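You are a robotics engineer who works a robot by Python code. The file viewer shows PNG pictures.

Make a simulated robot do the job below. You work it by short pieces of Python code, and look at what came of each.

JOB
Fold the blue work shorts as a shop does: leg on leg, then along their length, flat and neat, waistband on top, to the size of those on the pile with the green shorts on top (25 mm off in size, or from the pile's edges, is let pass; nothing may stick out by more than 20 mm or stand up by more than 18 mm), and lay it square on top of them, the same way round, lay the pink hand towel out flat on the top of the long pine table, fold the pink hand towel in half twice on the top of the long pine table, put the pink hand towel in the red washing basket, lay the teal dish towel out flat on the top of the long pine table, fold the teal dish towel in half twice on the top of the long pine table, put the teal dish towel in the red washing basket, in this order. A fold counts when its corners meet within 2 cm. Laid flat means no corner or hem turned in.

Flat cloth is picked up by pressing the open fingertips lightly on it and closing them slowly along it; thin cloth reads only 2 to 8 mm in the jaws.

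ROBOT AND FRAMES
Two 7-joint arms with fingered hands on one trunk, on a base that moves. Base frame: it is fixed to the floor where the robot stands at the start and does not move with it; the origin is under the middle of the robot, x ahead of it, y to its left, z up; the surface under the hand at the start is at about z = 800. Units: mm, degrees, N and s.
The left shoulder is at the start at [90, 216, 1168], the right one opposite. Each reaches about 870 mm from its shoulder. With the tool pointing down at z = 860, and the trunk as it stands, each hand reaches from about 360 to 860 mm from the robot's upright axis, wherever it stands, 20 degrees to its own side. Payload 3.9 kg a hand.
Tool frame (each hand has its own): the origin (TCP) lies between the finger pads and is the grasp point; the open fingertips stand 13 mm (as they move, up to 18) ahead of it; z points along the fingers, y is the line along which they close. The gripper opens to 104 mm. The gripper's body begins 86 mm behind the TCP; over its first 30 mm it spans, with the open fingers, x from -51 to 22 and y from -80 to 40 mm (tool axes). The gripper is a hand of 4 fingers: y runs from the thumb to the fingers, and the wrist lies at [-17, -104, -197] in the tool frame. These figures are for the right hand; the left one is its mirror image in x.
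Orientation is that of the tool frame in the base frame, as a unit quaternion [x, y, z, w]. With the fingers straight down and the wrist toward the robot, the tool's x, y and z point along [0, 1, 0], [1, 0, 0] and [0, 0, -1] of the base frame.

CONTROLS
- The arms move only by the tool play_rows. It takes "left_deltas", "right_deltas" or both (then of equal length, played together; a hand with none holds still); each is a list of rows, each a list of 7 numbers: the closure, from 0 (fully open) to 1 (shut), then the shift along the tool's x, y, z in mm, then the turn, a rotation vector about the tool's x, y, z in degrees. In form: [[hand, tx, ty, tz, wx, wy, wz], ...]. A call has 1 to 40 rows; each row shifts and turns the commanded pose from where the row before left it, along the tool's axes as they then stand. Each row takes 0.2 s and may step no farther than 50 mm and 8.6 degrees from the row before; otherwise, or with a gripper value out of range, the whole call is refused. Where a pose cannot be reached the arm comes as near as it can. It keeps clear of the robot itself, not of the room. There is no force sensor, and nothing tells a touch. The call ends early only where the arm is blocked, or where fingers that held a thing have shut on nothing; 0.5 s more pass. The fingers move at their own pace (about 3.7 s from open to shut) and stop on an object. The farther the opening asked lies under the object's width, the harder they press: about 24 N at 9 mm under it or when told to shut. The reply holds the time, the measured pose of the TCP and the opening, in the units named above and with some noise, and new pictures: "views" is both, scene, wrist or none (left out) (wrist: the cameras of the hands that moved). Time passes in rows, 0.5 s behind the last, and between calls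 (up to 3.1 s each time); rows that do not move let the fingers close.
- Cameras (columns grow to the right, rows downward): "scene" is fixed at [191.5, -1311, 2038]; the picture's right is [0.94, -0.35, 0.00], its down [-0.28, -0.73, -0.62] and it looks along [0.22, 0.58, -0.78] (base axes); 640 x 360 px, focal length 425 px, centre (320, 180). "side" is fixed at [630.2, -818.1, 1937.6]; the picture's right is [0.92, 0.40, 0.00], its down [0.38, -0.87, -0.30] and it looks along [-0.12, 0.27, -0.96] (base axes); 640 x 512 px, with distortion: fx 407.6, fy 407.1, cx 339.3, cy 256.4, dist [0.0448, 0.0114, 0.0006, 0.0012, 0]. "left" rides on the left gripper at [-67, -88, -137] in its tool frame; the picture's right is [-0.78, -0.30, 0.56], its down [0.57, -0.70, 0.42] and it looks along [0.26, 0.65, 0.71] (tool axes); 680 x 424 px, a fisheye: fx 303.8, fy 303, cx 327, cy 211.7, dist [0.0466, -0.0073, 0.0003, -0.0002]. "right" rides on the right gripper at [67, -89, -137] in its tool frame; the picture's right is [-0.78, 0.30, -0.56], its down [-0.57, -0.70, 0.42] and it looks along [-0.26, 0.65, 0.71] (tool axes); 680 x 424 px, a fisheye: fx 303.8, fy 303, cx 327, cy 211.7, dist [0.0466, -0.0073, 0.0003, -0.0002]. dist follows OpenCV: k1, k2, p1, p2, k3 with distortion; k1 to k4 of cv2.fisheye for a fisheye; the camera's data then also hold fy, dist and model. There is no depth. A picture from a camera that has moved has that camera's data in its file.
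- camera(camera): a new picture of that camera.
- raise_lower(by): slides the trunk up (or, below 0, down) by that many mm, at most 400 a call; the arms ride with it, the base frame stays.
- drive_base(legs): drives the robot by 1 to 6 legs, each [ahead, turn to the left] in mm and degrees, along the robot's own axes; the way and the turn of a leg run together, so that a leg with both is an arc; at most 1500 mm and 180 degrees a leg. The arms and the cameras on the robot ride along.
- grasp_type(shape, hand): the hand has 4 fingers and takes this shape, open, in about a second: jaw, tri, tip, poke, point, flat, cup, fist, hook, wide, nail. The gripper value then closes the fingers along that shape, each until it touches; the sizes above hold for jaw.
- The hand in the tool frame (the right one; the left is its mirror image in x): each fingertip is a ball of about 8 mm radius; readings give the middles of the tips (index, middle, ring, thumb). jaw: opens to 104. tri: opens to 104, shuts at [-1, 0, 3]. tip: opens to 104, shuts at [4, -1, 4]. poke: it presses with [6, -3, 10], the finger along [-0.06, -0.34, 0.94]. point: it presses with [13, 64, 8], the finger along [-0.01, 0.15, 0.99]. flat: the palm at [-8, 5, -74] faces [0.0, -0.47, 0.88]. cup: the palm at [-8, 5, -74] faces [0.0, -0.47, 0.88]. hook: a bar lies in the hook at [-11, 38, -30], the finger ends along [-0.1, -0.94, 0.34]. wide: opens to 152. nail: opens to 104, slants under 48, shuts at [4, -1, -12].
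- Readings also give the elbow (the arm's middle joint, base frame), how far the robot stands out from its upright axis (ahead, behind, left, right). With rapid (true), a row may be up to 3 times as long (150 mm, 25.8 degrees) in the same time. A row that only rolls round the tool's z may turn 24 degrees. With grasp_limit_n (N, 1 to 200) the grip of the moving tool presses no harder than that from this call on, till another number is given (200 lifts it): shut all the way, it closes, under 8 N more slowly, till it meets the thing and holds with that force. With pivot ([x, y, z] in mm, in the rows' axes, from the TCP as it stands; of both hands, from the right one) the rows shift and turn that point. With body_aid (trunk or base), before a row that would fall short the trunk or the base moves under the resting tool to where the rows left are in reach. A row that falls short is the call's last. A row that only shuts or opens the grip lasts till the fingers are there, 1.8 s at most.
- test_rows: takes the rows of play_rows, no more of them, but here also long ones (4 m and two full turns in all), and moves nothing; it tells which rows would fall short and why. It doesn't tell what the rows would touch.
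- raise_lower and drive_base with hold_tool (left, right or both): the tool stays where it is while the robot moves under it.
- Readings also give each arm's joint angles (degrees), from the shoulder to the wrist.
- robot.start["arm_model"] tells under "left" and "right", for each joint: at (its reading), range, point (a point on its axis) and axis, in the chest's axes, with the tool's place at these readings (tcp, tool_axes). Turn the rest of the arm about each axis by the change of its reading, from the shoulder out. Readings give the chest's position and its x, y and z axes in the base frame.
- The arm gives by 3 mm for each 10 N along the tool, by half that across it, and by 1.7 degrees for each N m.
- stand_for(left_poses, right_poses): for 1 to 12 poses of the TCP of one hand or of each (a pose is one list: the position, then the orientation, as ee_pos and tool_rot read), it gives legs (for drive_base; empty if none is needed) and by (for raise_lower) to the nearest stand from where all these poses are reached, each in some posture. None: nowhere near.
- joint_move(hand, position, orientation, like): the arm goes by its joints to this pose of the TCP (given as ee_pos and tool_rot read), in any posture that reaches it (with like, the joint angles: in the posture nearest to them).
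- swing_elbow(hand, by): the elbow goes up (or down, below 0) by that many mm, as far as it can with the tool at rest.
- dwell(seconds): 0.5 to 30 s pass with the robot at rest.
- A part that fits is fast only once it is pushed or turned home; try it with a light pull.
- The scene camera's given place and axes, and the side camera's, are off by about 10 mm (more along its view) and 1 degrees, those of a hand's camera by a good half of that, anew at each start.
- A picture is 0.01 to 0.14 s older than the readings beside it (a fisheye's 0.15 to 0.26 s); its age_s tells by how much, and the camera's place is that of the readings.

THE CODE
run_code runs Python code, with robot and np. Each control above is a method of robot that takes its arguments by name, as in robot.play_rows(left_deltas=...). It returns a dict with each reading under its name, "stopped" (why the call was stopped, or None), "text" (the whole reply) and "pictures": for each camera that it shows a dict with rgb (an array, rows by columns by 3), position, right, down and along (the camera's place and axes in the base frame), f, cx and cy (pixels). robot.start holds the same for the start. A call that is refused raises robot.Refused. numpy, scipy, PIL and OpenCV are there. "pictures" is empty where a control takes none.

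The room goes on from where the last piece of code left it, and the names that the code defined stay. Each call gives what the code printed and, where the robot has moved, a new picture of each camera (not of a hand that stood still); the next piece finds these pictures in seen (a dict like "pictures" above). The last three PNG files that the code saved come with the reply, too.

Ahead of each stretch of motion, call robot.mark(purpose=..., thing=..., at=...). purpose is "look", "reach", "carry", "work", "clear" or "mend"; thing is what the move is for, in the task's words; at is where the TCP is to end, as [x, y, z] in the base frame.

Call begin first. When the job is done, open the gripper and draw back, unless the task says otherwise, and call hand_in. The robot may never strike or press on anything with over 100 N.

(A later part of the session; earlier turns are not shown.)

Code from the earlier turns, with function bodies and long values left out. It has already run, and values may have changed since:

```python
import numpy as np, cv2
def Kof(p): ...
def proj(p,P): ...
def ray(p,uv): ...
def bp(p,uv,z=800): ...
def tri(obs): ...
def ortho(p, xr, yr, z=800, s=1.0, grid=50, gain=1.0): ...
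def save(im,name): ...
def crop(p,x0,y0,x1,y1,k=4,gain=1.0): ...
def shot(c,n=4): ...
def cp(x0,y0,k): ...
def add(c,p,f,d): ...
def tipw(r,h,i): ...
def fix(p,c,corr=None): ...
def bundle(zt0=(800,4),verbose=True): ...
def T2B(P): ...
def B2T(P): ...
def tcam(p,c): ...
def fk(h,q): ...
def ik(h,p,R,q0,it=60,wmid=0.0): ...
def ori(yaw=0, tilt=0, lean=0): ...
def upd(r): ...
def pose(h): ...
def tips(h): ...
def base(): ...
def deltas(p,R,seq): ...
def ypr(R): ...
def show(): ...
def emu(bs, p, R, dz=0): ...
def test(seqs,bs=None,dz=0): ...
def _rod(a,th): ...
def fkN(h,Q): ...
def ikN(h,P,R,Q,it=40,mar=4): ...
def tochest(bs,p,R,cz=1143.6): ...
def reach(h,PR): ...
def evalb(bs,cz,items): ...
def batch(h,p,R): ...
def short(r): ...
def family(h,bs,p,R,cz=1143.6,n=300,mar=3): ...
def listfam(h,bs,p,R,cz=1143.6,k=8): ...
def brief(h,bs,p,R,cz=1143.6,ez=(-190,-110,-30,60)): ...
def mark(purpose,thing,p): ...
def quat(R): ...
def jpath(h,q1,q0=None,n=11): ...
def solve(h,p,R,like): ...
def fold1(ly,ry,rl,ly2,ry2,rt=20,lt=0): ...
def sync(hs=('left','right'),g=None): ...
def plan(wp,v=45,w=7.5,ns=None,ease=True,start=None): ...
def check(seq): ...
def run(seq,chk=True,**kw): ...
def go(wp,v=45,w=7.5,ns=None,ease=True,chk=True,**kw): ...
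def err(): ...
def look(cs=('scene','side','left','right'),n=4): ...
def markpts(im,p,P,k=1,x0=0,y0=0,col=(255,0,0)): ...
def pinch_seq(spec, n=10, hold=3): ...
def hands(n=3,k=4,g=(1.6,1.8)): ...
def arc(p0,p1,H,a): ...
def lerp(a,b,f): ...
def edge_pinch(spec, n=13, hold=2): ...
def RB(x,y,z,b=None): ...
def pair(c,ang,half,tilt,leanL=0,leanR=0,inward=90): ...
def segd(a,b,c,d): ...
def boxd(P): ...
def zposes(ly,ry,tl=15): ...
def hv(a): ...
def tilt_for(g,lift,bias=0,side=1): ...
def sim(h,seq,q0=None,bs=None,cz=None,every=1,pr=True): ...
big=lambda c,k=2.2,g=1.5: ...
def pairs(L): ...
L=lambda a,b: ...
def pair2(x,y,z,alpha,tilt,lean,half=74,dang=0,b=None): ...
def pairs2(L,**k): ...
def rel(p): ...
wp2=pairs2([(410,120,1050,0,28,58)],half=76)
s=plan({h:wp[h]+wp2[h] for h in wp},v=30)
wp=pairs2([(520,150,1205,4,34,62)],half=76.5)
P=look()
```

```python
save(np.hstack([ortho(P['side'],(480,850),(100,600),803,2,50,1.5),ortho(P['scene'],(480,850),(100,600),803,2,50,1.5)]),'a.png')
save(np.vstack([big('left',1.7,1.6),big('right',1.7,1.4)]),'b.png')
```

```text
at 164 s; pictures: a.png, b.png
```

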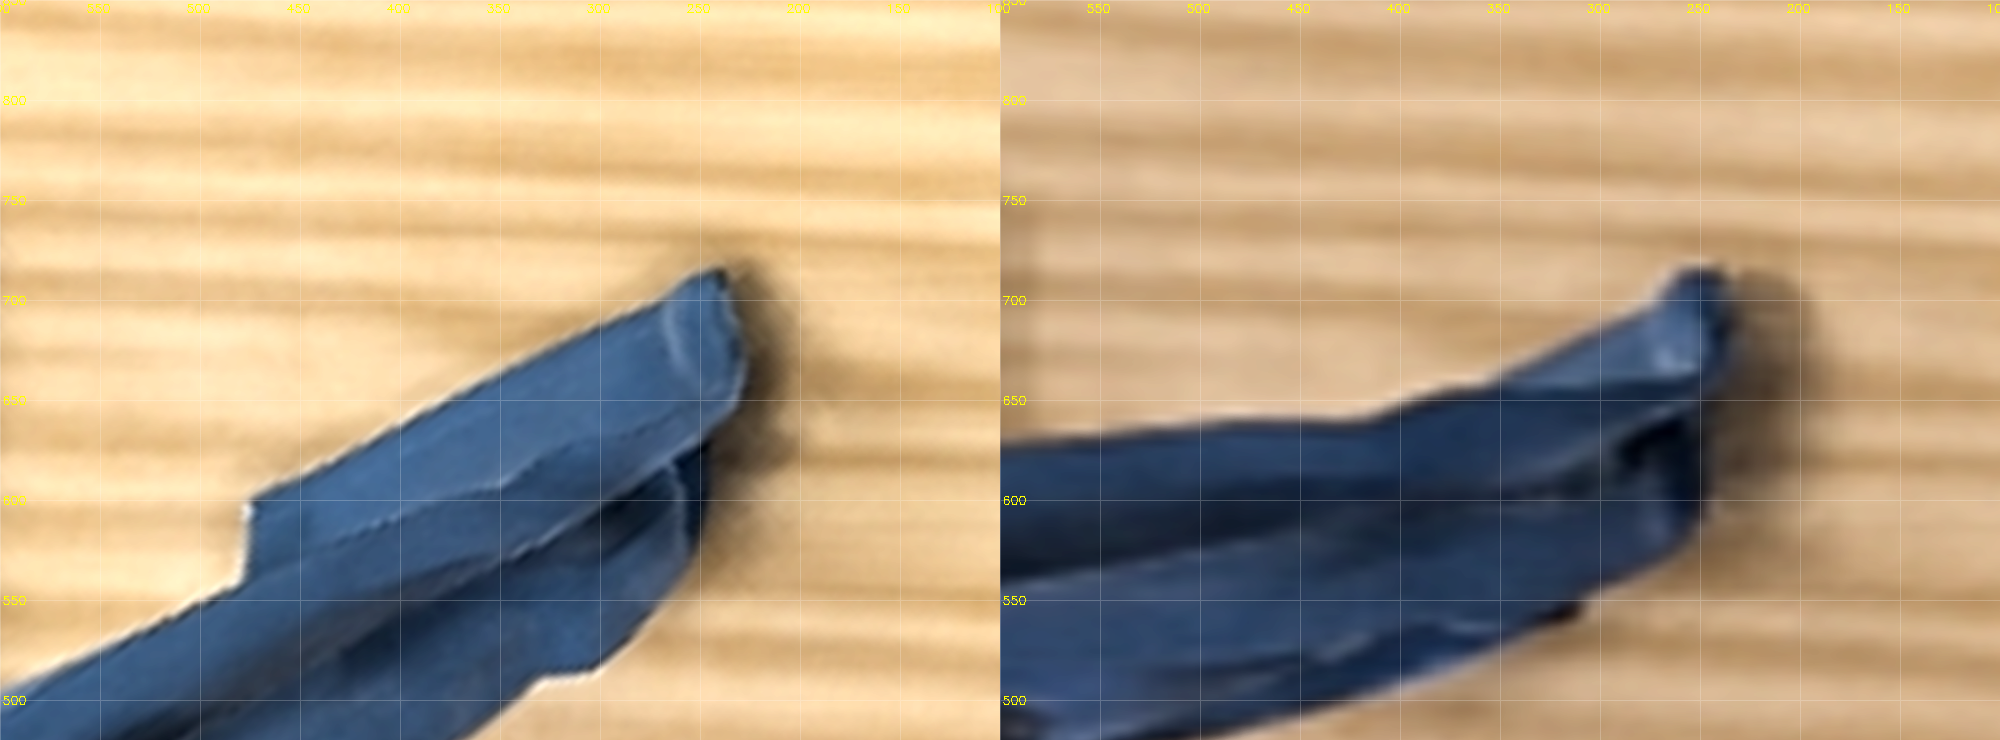

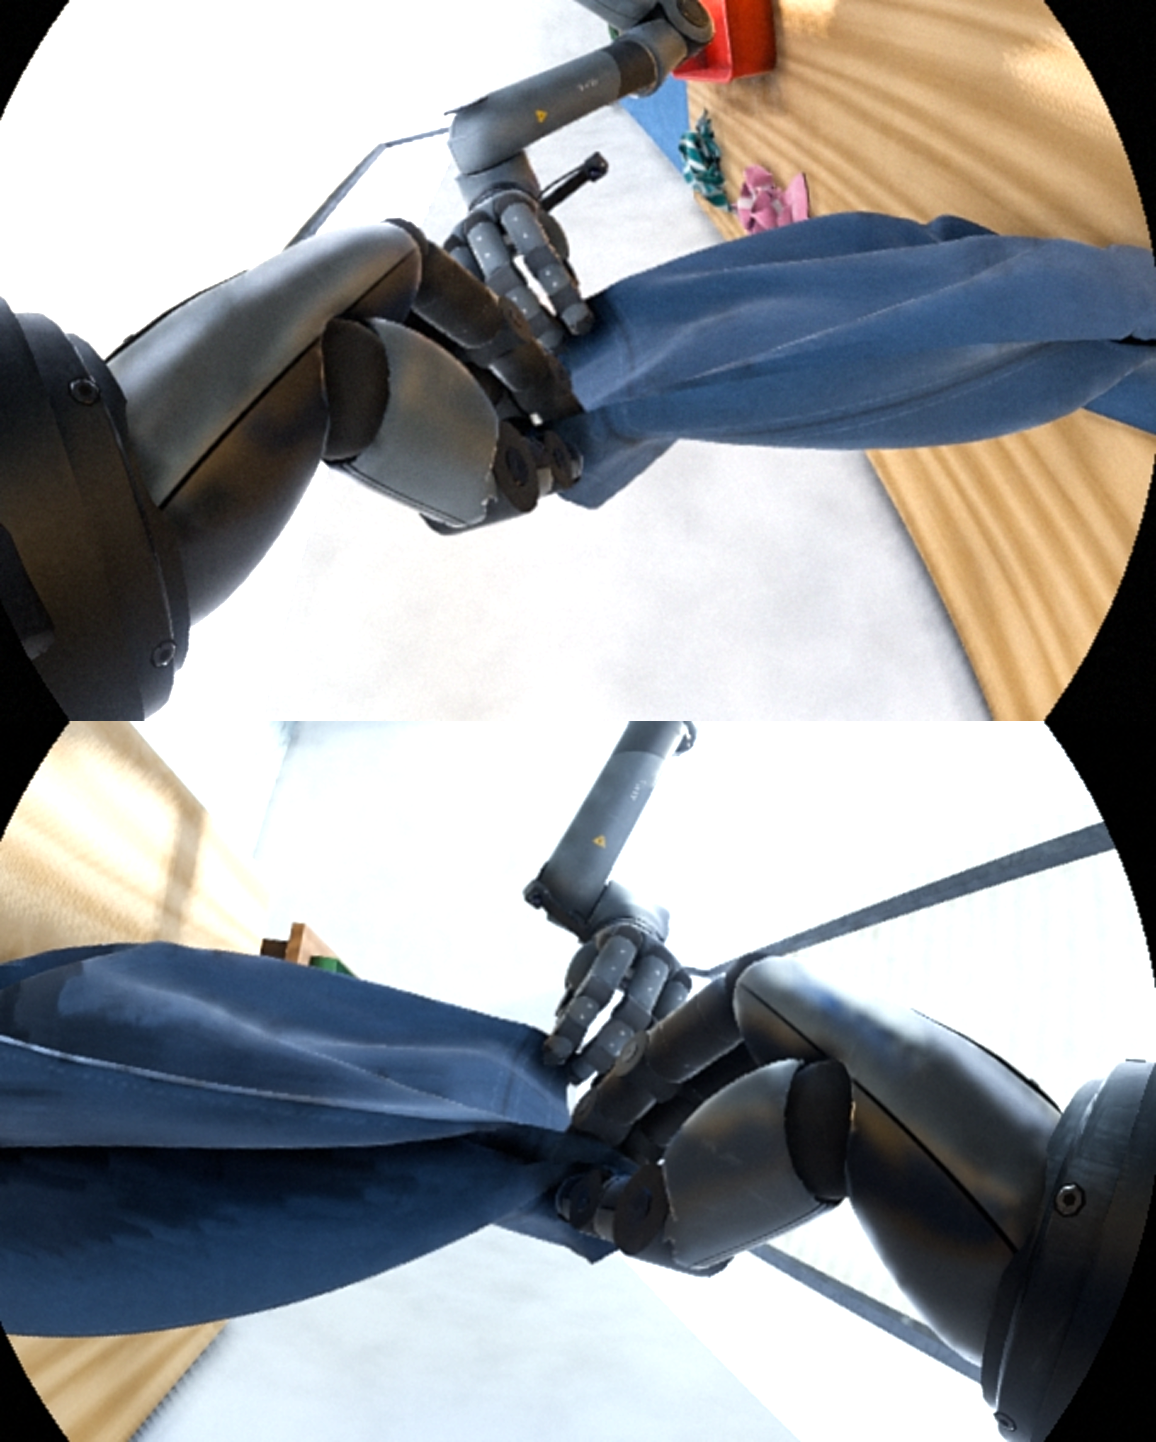

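```python
for (x,y,z,t,l) in [(420,165,1045,22,48),(400,165,1030,15,40)]:
    wp=pairs2([(x,y,z,0,t,l)],half=75,dang=4)
    s=plan(wp,v=25)
    for h in s: sim(h,s[h],every=4)
    print(check(s))
```

```text
0 [ 507.  421. 1203.] e 0.0 [63, 112, -78, 117, 11, 53, 11] el [  20.  535. 1333.] wr [ 363.  572. 1282.] box 419.0
4 [ 459.  411. 1128.] e 0.0 [58, 121, -85, 130, 15, 45, 2] el [ -14.  515. 1349.] wr [ 308.  547. 1220.] box 374.0
8 [ 412.  401. 1052.] e 0.0 [53, 125, -95, 139, 20, 38, -10] el [ -30.  503. 1357.] wr [ 257.  521. 1159.] box 334.0
9 [ 408.  400. 1045.] e 0.0 [53, 125, -96, 140, 21, 37, -11] el [ -31.  502. 1357.] wr [ 253.  518. 1153.] box 330.0
0 [ 558.  277. 1193.] e 0.0 [29, 23, -22, 132, 64, -55, -70] el [ 429. -177. 1012.] wr [ 544.   61. 1246.] box 301.0
4 [ 515.  270. 1122.] e 0.0 [20, 23, -31, 138, 51, -56, -63] el [ 390. -196.  988.] wr [ 497.   62. 1202.] box 257.0
8 [ 471.  263. 1052.] e 0.0 [11, 21, -40, 140, 38, -60, -59] el [ 339. -204.  966.] wr [ 452.   67. 1157.] box 216.0
9 [ 467.  262. 1045.] e 0.0 [9, 20, -41, 140, 37, -61, -59] el [ 330. -202.  962.] wr [ 448.   68. 1153.] box 212.0
None
0 [ 507.  421. 1203.] e 0.0 [63, 112, -77, 117, 11, 52, 11] el [  20.  535. 1334.] wr [ 363.  572. 1283.] box 418.0
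4 [ 457.  409. 1130.] e 0.0 [58, 122, -84, 131, 12, 43, 8] el [ -18.  511. 1353.] wr [ 308.  540. 1233.] box 367.0
8 [ 403.  396. 1052.] e 0.0 [70, 128, -109, 140, 2, 32, 11] el [ -49.  496. 1345.] wr [ 257.  505. 1180.] box 319.0
10 [ 389.  393. 1030.] e 0.0 [82, 129, -124, 140, -8, 29, 17] el [ -62.  493. 1328.] wr [ 244.  496. 1165.] box 307.0
0 [ 558.  277. 1193.] e 0.0 [29, 23, -22, 132, 64, -55, -69] el [ 429. -176. 1012.] wr [ 544.   61. 1247.] box 301.0
4 [ 511.  268. 1124.] e 0.0 [22, 23, -32, 138, 48, -60, -57] el [ 396. -191.  991.] wr [ 490.   65. 1214.] box 251.0
8 [ 462.  258. 1050.] e 0.0 [7, 8, -40, 140, 29, -75, -58] el [ 298. -151.  949.] wr [ 438.   75. 1176.] box 205.0
10 [ 448.  255. 1030.] e 0.0 [5, 8, -43, 140, 25, -76, -56] el [ 286. -155.  946.] wr [ 424.   80. 1166.] box 194.0
None
at 164 s; pictures: scene, side
```

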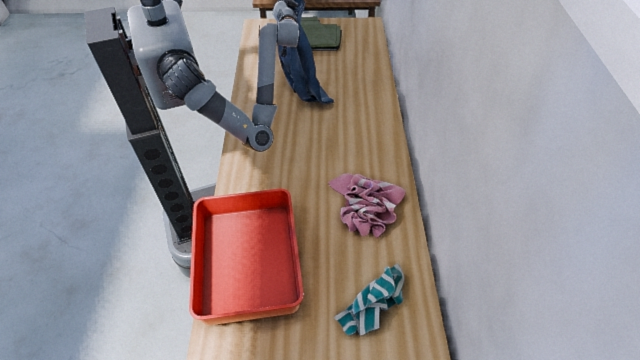

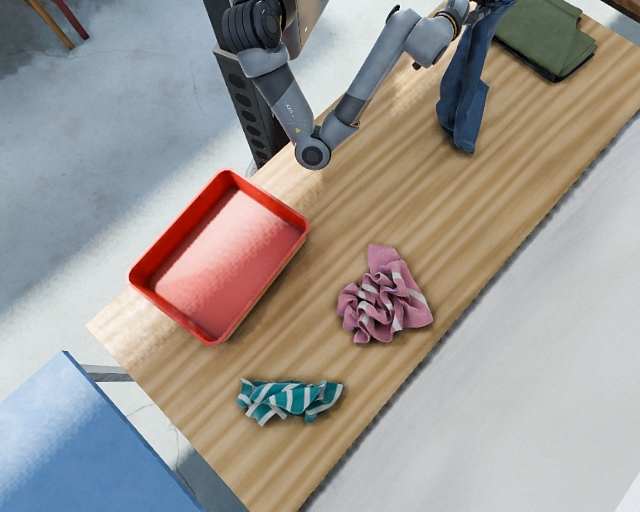

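```python
wp=pairs2([(420,165,1045,0,22,48)],half=75,dang=4)
mark('work','blue work shorts',wp['right'][-1][0])
go(wp,v=22); err(); show()
P=look()
save(np.hstack([ortho(P['side'],(350,800),(100,600),803,1.9,50,1.5),ortho(P['scene'],(350,800),(100,600),803,1.9,50,1.5)]),'a.png')
save(np.vstack([big('left',1.7,1.6),big('right',1.7,1.4)]),'b.png')
```

```text
left cmd [ 407.6  399.6 1045. ] g 1.00 err [-1.4  1.9  0.1] rot [-0.2  0.1  0.3] gap 3.2 
    tipsT [[406.5, 389.5, 1038.8], [416.7, 394.6, 1054.1], [424.9, 404.5, 1068.5], [406.7, 405.8, 1044.4]] 
    tool [[-7.6, 10.0, 5.0], [11.4, 10.0, 3.2], [29.7, 4.9, 0.0], [0.9, -4.2, 0.5]]
right cmd [ 467.2  261.9 1045. ] g 1.00 err [-2.1  0.7  0.8] rot [-0.1  0.3 -0.1] gap 3.2 
    tipsT [[454.6, 270.6, 1040.9], [467.9, 275.1, 1054.4], [480.8, 273.0, 1069.1], [470.5, 258.9, 1043.0]] 
    tool [[7.9, 11.2, 3.0], [-11.5, 9.6, 3.8], [-29.8, 3.6, -0.5], [-0.3, -6.9, 2.1]]
t 167.0 stopped None base [96.  35.6 19.4] chest z 1233.6
left [ 406.2  401.5 1045.1] ypr [-67.   21.9  48.2] gap 3.2 q [56.0, 124.0, -100.0, 139.0, 18.0, 37.0, -10.0] elb [ -34.  502. 1353.]
   tips [[-7.6, 10.0, 5.0], [11.4, 10.0, 3.2], [29.7, 4.9, 0.0], [0.9, -4.2, 0.5]]
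right [ 465.   262.6 1045.8] ypr [113.7  21.9 -47.8] gap 3.2 q [12.0, 23.0, -42.0, 140.0, 37.0, -58.0, -57.0] elb [ 343. -212.  970.]
   tips [[7.9, 11.2, 3.0], [-11.5, 9.6, 3.8], [-29.8, 3.6, -0.5], [-0.3, -6.9, 2.1]]
at 168 s; pictures: scene, right, left, side, a.png, b.png
```

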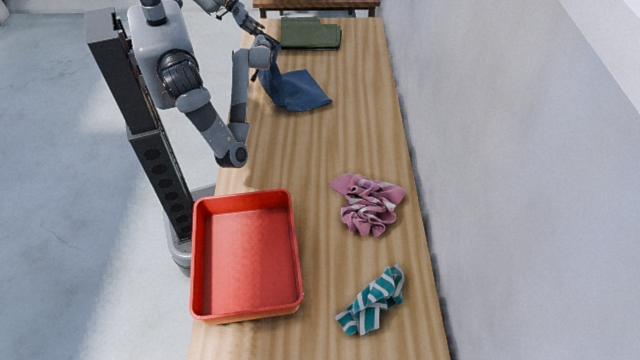

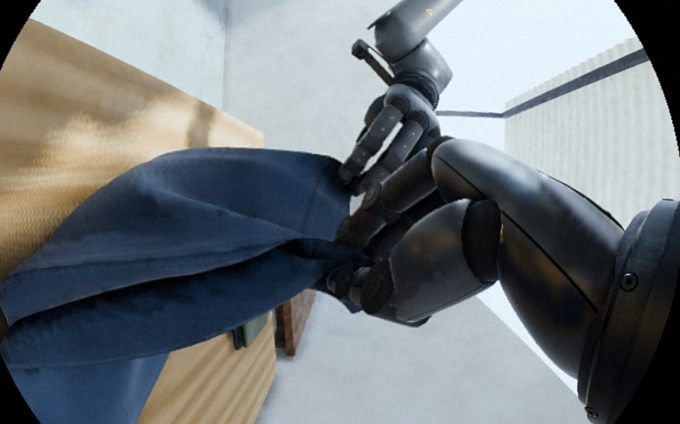

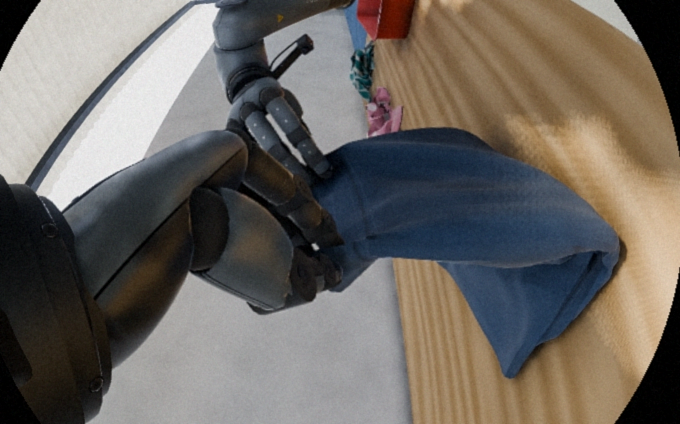

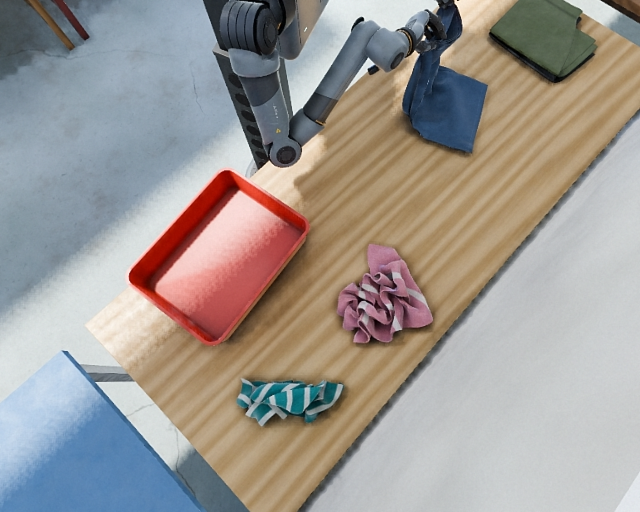

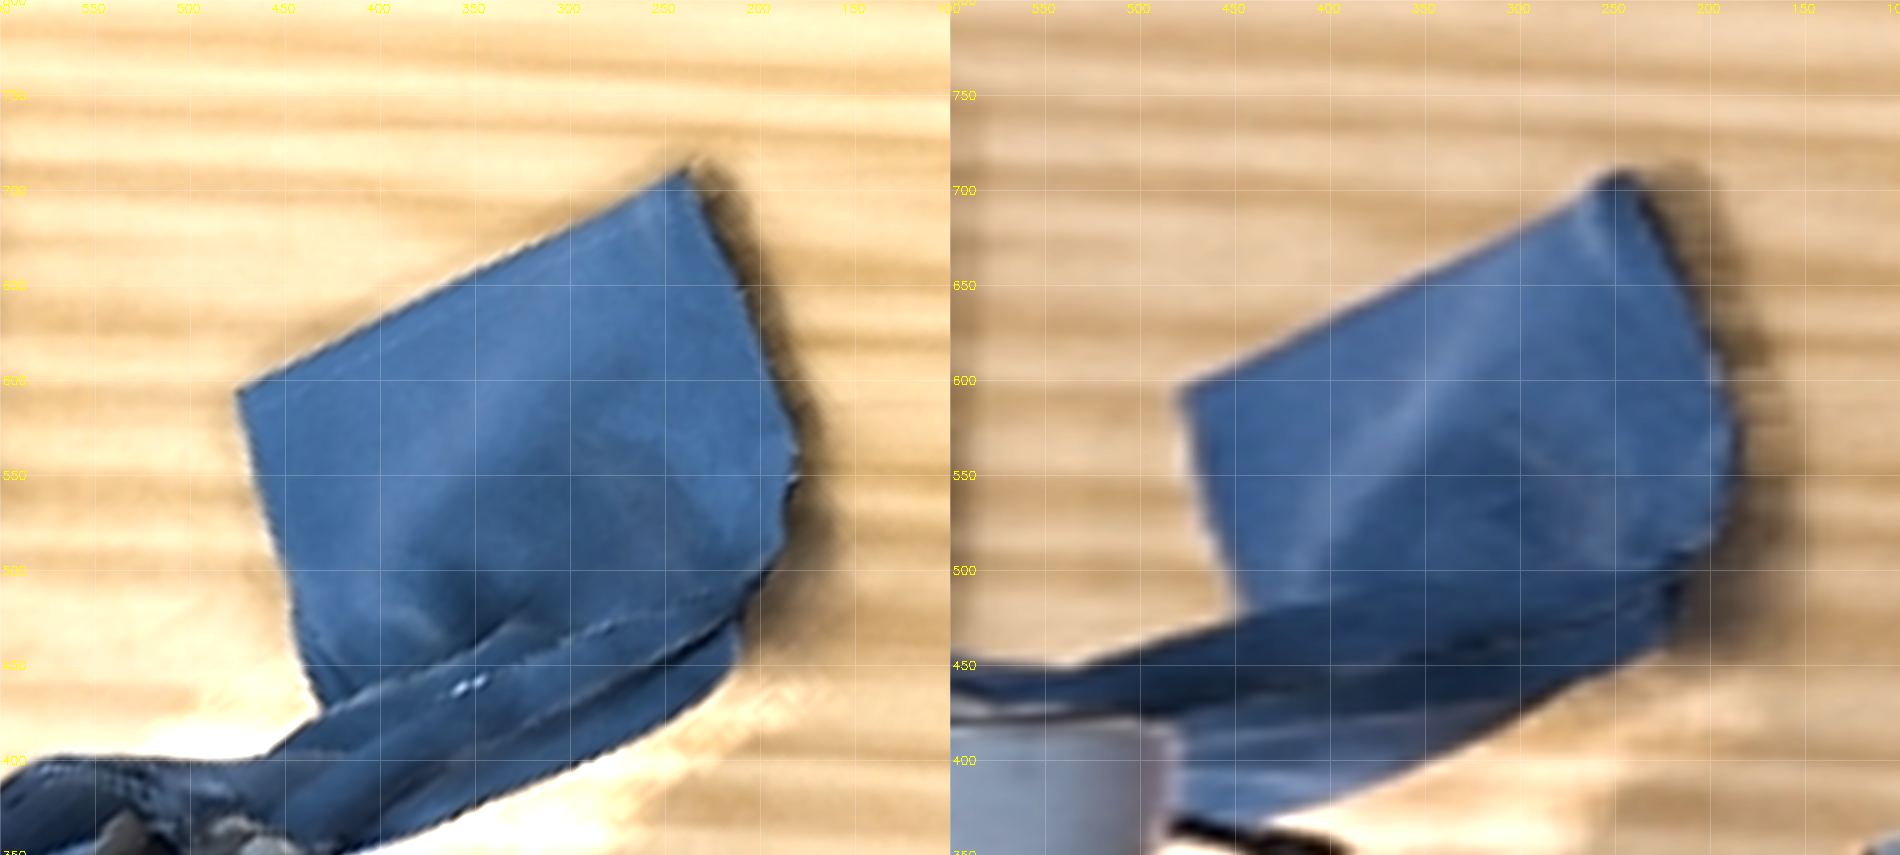

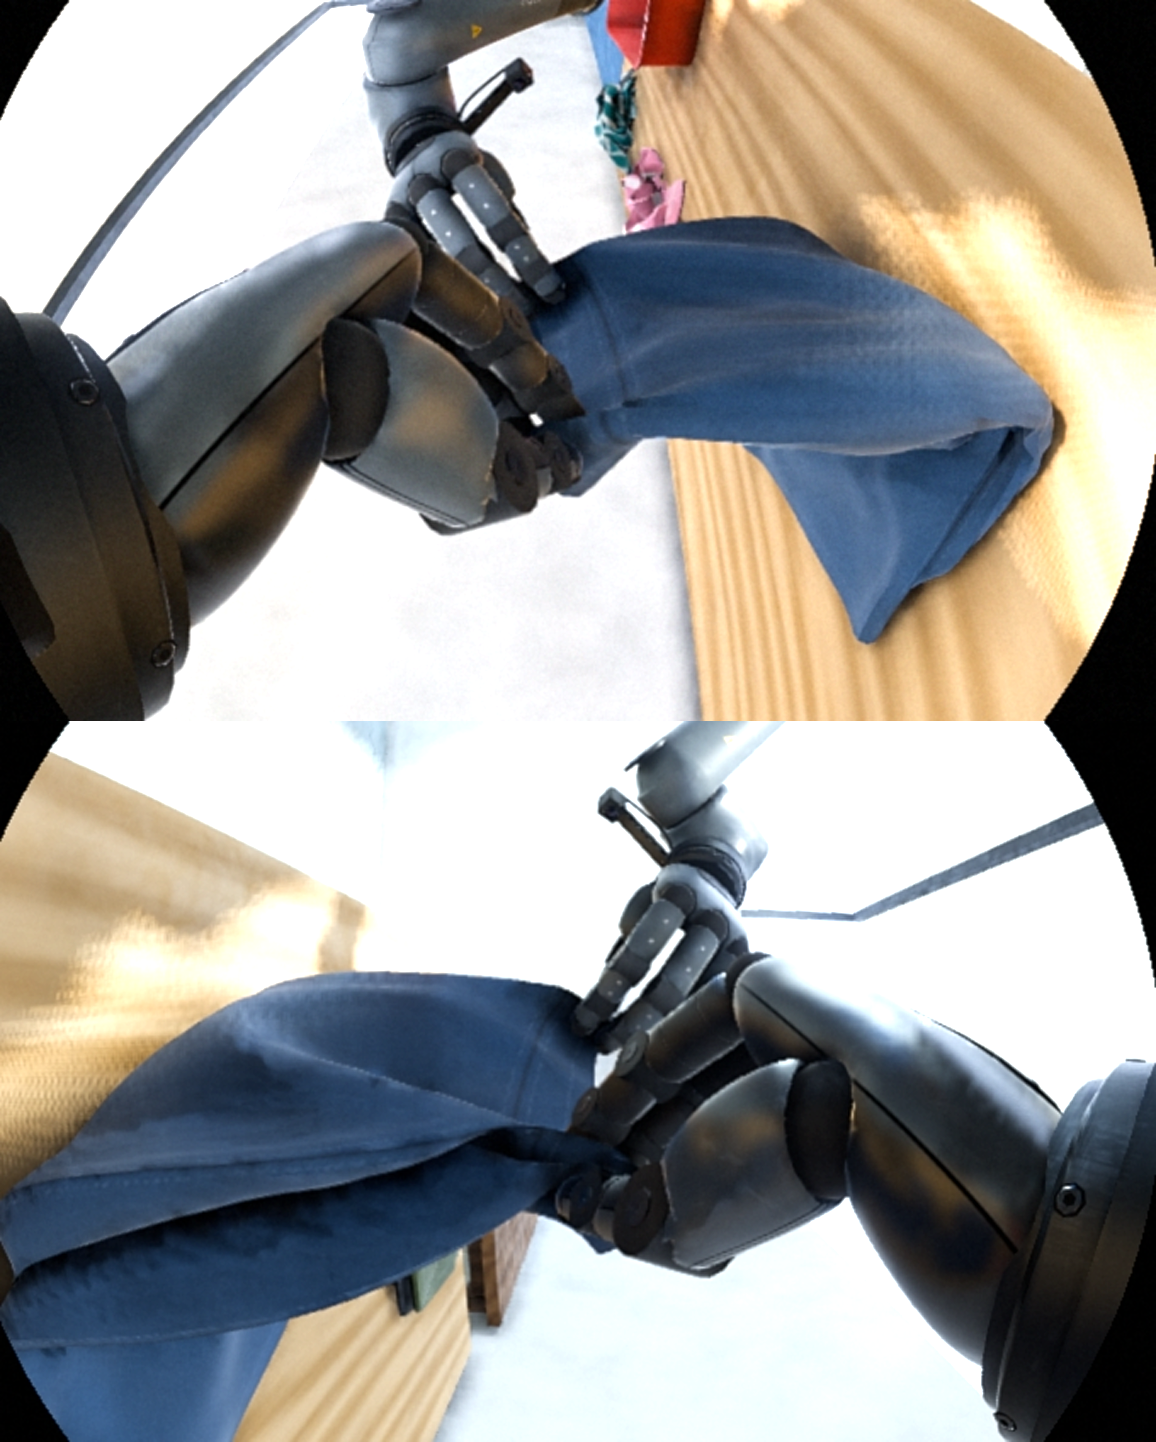

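```python
F=np.array([437.6,327.7,0]); ax=25.3
wp=pairs([(F+hv(ax)*90+[0,0,1022],24,75,22,38,-38),(F+hv(ax)*180+[0,0,955],ax,75,22,26,-26),(F+hv(ax)*232+[0,0,868],ax,75.5,22,16,-16),(F+hv(ax)*240+[0,0,835],ax,75.5,22,14,-14)])
s=plan(wp,v=30); print(check(s))
mark('work','blue work shorts',wp['right'][-1][0])
run(s); err()
P=look()
save(np.hstack([ortho(P['side'],(350,800),(100,600),803,1.9,50,1.5),ortho(P['scene'],(350,800),(100,600),803,1.9,50,1.5)]),'a.png')
save(np.vstack([big('left',1.7,1.6),big('right',1.7,1.4)]),'b.png')
```

```text
{'right hand would fall short': 'row 13, 14 (row 13: the arm is stretched; short by 7.0 mm and 0.0 degrees; the last pose is in reach with the trunk moved by -50.0 mm; with body_aid the robot looks for a place from which the rows are in reach)'}
NOT RUN {'right hand would fall short': 'row 13, 14 (row 13: the arm is stretched; short by 7.0 mm and 0.0 degrees; the last pose is in reach with the trunk moved by -50.0 mm; with body_aid the robot looks for a place from which the rows are in reach)'}
left cmd [ 407.6  399.6 1045. ] g 1.00 err [-1.4  1.9  0.1] rot [-0.2  0.1  0.3] gap 3.2 
    tipsT [[406.5, 389.5, 1038.8], [416.7, 394.6, 1054.1], [424.9, 404.5, 1068.5], [406.7, 405.8, 1044.4]] 
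    tool [[-7.6, 10.0, 5.0], [11.4, 10.0, 3.2], [29.7, 4.9, 0.0], [0.9, -4.2, 0.5]]
right cmd [ 467.2  261.9 1045. ] g 1.00 err [-2.1  0.7  0.8] rot [-0.1  0.3 -0.1] gap 3.2 
    tipsT [[454.6, 270.6, 1040.9], [467.9, 275.1, 1054.4], [480.8, 273.0, 1069.1], [470.5, 258.9, 1043.0]] 
    tool [[7.9, 11.2, 3.0], [-11.5, 9.6, 3.8], [-29.8, 3.6, -0.5], [-0.3, -6.9, 2.1]]
at 168 s; pictures: scene, side, a.png, b.png
```

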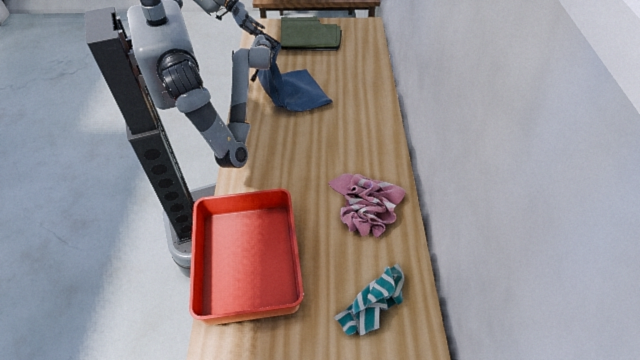

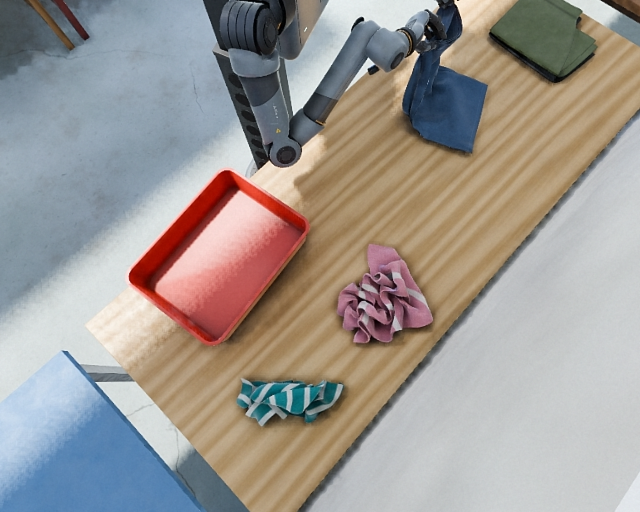

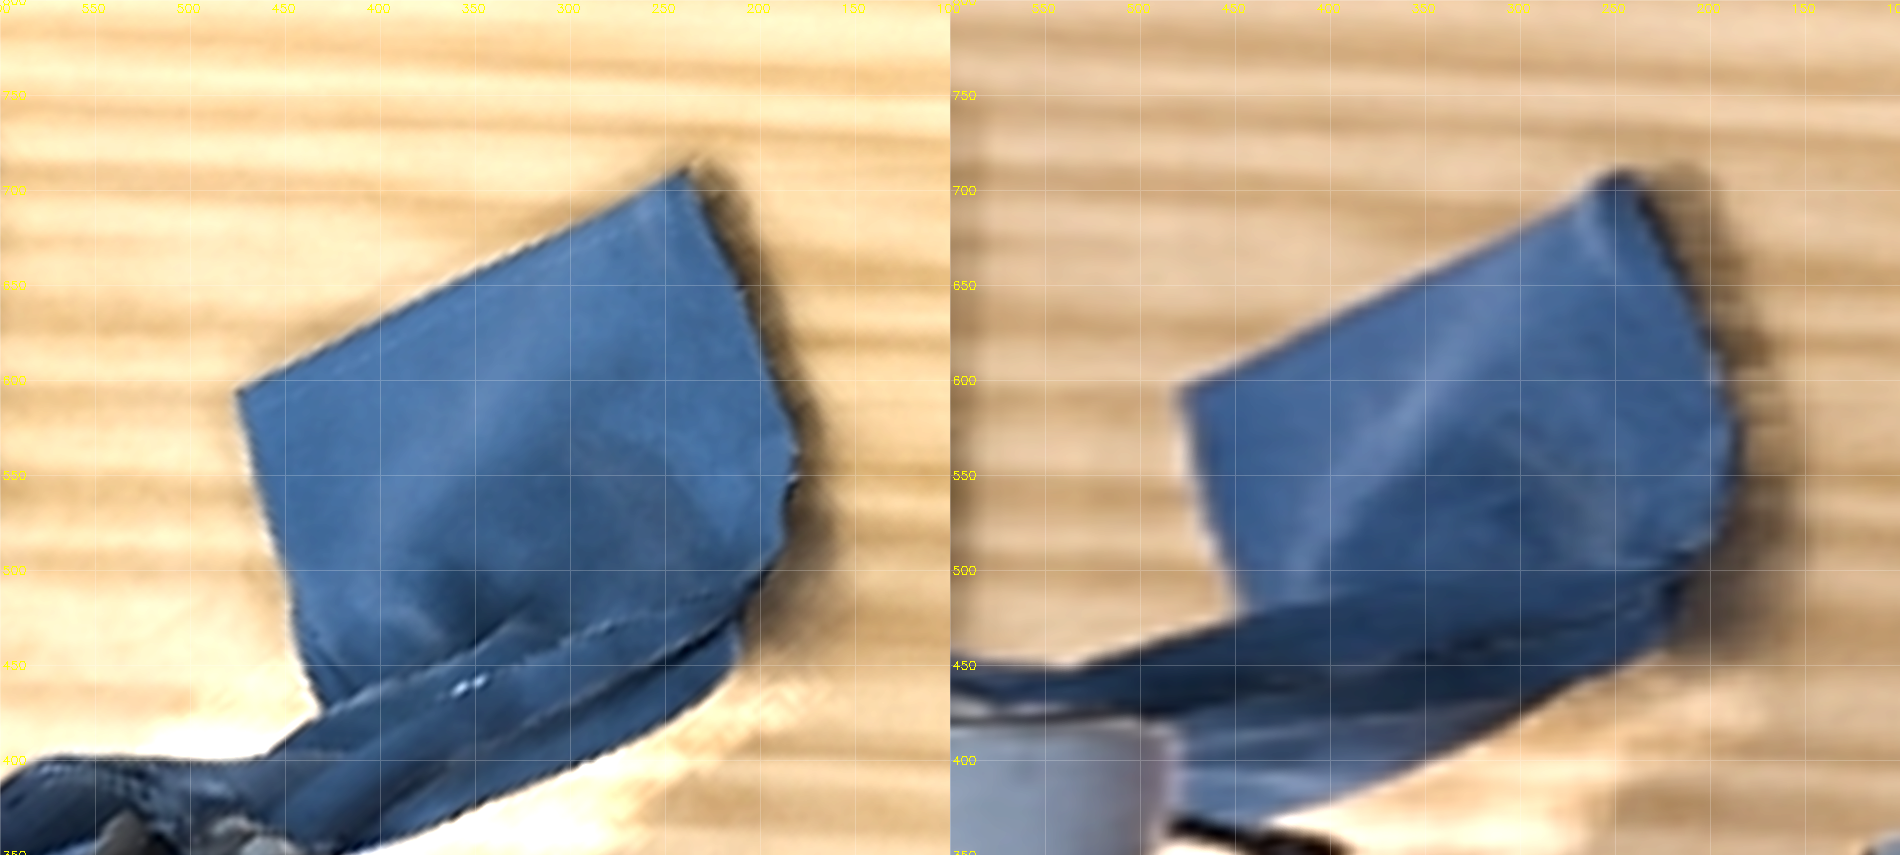

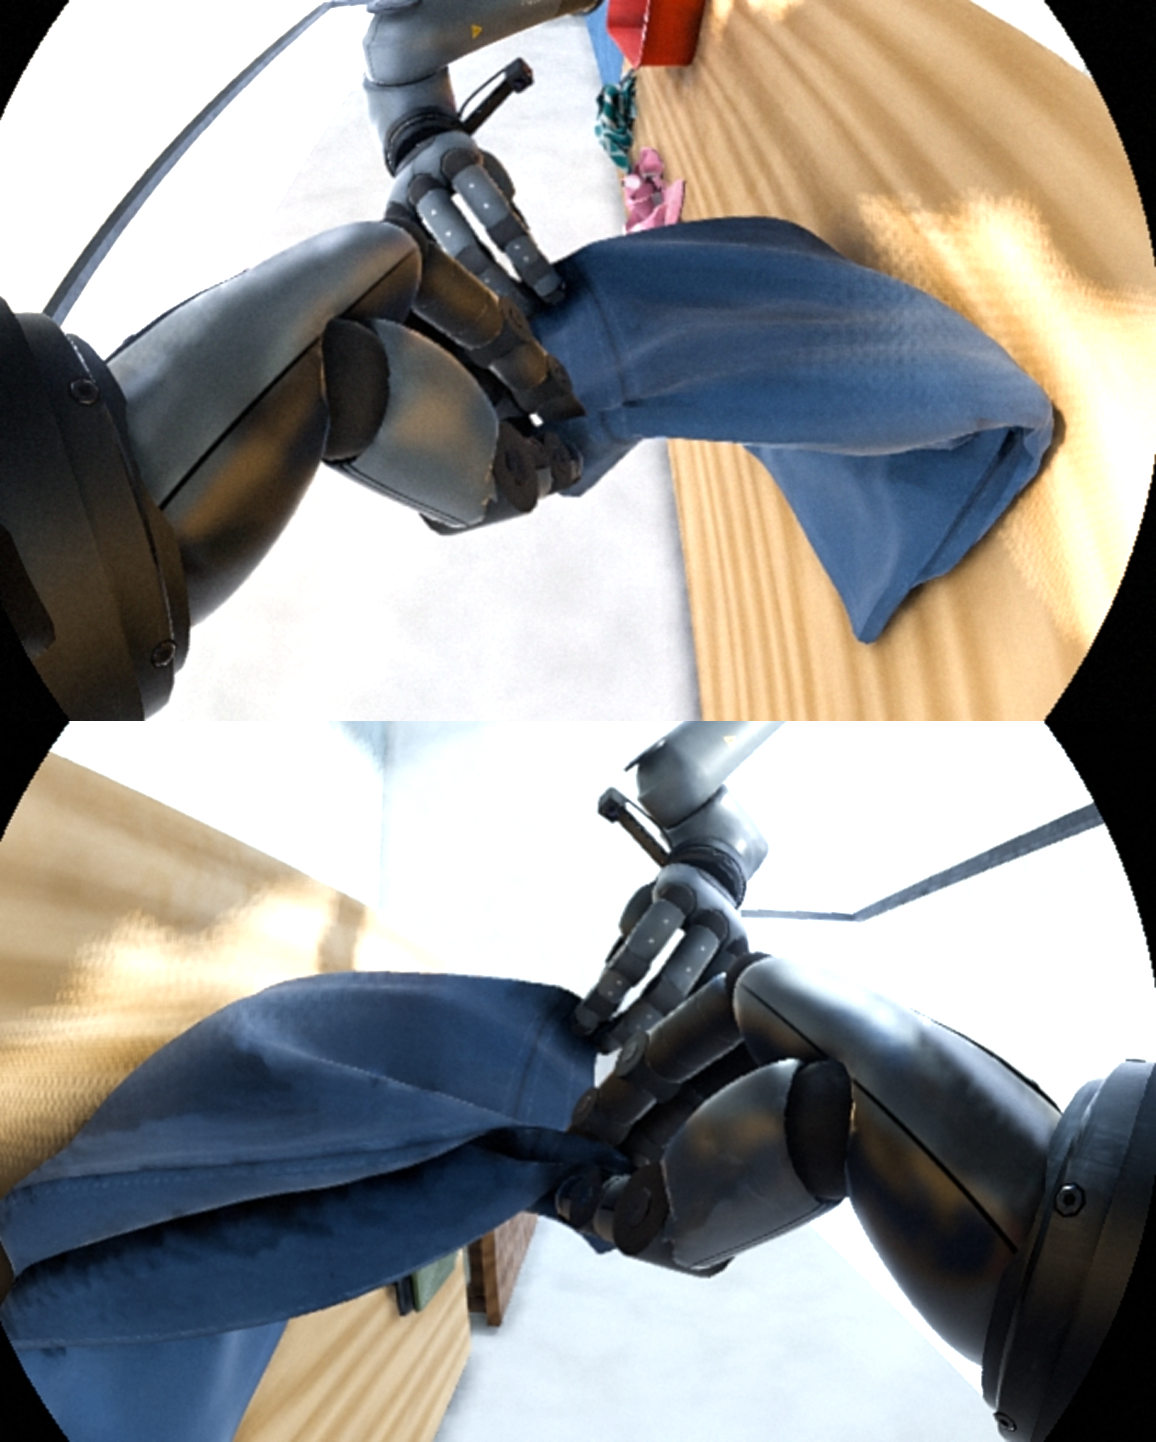

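```python
P=look(n=8)
save(np.hstack([crop(P['left'],470,210,650,400,5,2.0),cv2.resize(crop(P['scene'],260,60,345,120,10,1.8),(1346,950))]),'a.png')
save(crop(P['side'],395,55,500,165,9,1.8),'b.png')
save(ortho(P['left'],(330,750),(150,560),804,2.2,50,2.0),'c.png')
```

```text
at 168 s; pictures: b.png, c.png
```

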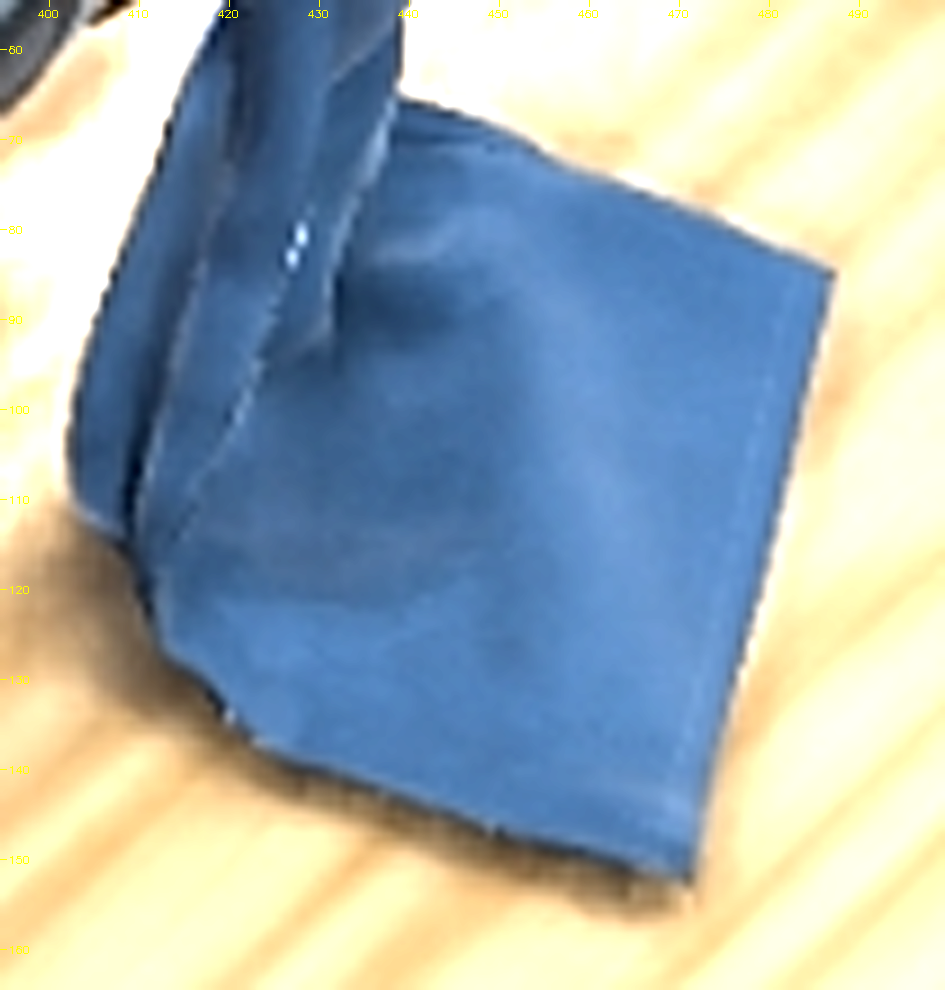

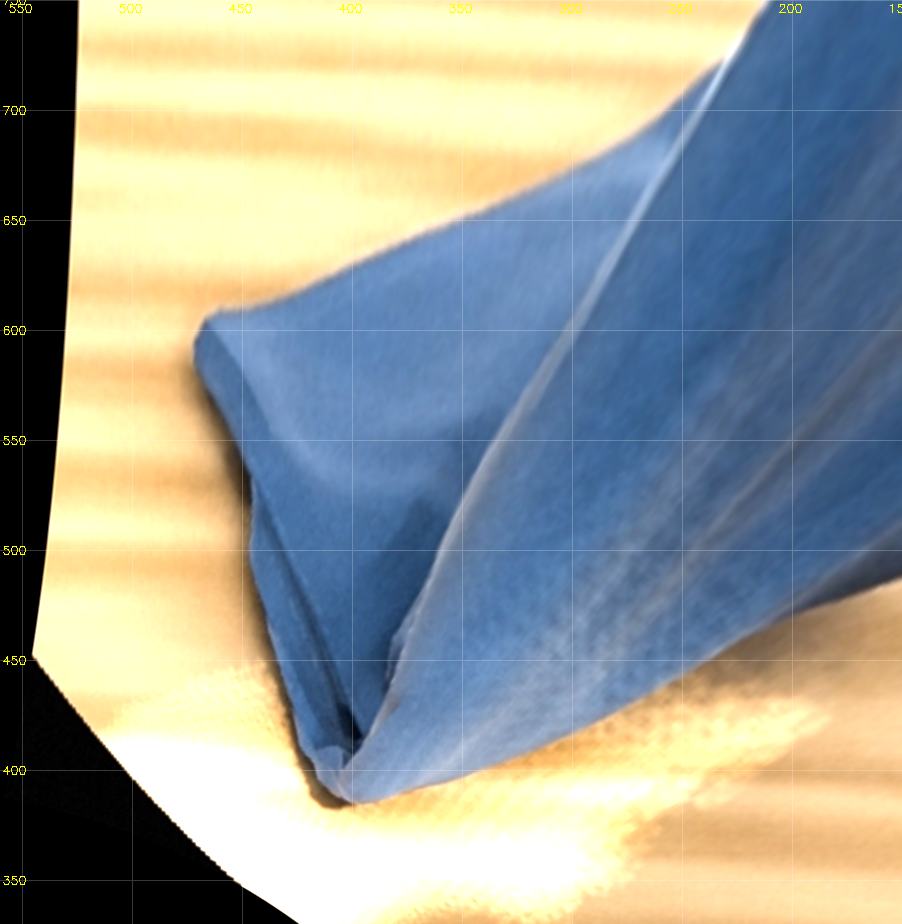

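```python
wp=pairs([(F+hv(ax)*90+[0,0,1022],24,75,22,38,-40),(F+hv(ax)*180+[0,0,955],ax,75,22,26,-30),(F+hv(ax)*232+[0,0,868],ax,75.5,22,18,-24),(F+hv(ax)*240+[0,0,835],ax,75.5,22,16,-23)])
s=plan(wp,v=30); print(check(s))
mark('work','blue work shorts',wp['right'][-1][0])
run(s); err()
P=look()
save(np.hstack([ortho(P['side'],(350,800),(100,600),803,1.9,50,1.5),ortho(P['scene'],(350,800),(100,600),803,1.9,50,1.5)]),'a.png')
save(np.vstack([big('left',1.7,1.6),big('right',1.7,1.4)]),'b.png')
```

```text
None
left cmd [622.3 498.5 835. ] g 1.00 err [-0.8  1.1  0.1] rot [-0.1  0.1  0.2] gap 3.2 
    tipsT [[618.4, 486.3, 834.7], [635.8, 494.0, 838.6], [648.8, 507.4, 845.1], [621.2, 503.6, 833.4]] 
    tool [[-8.2, 10.7, 2.2], [11.2, 10.5, 3.8], [29.7, 4.9, 0.0], [0.9, -4.2, 0.5]]
right cmd [686.8 362.  835. ] g 1.00 err [-0.9  0.2 -0.4] rot [ 0.   0.1 -0.4] gap 3.2 
    tipsT [[673.9, 369.2, 832.8], [691.0, 376.1, 839.1], [708.6, 376.7, 847.9], [690.2, 358.1, 830.6]] 
    tool [[7.9, 11.2, 3.0], [-11.5, 9.6, 3.8], [-29.8, 3.6, -0.5], [-0.3, -6.9, 2.1]]
at 172 s; pictures: scene, right, left, side, a.png, b.png
```

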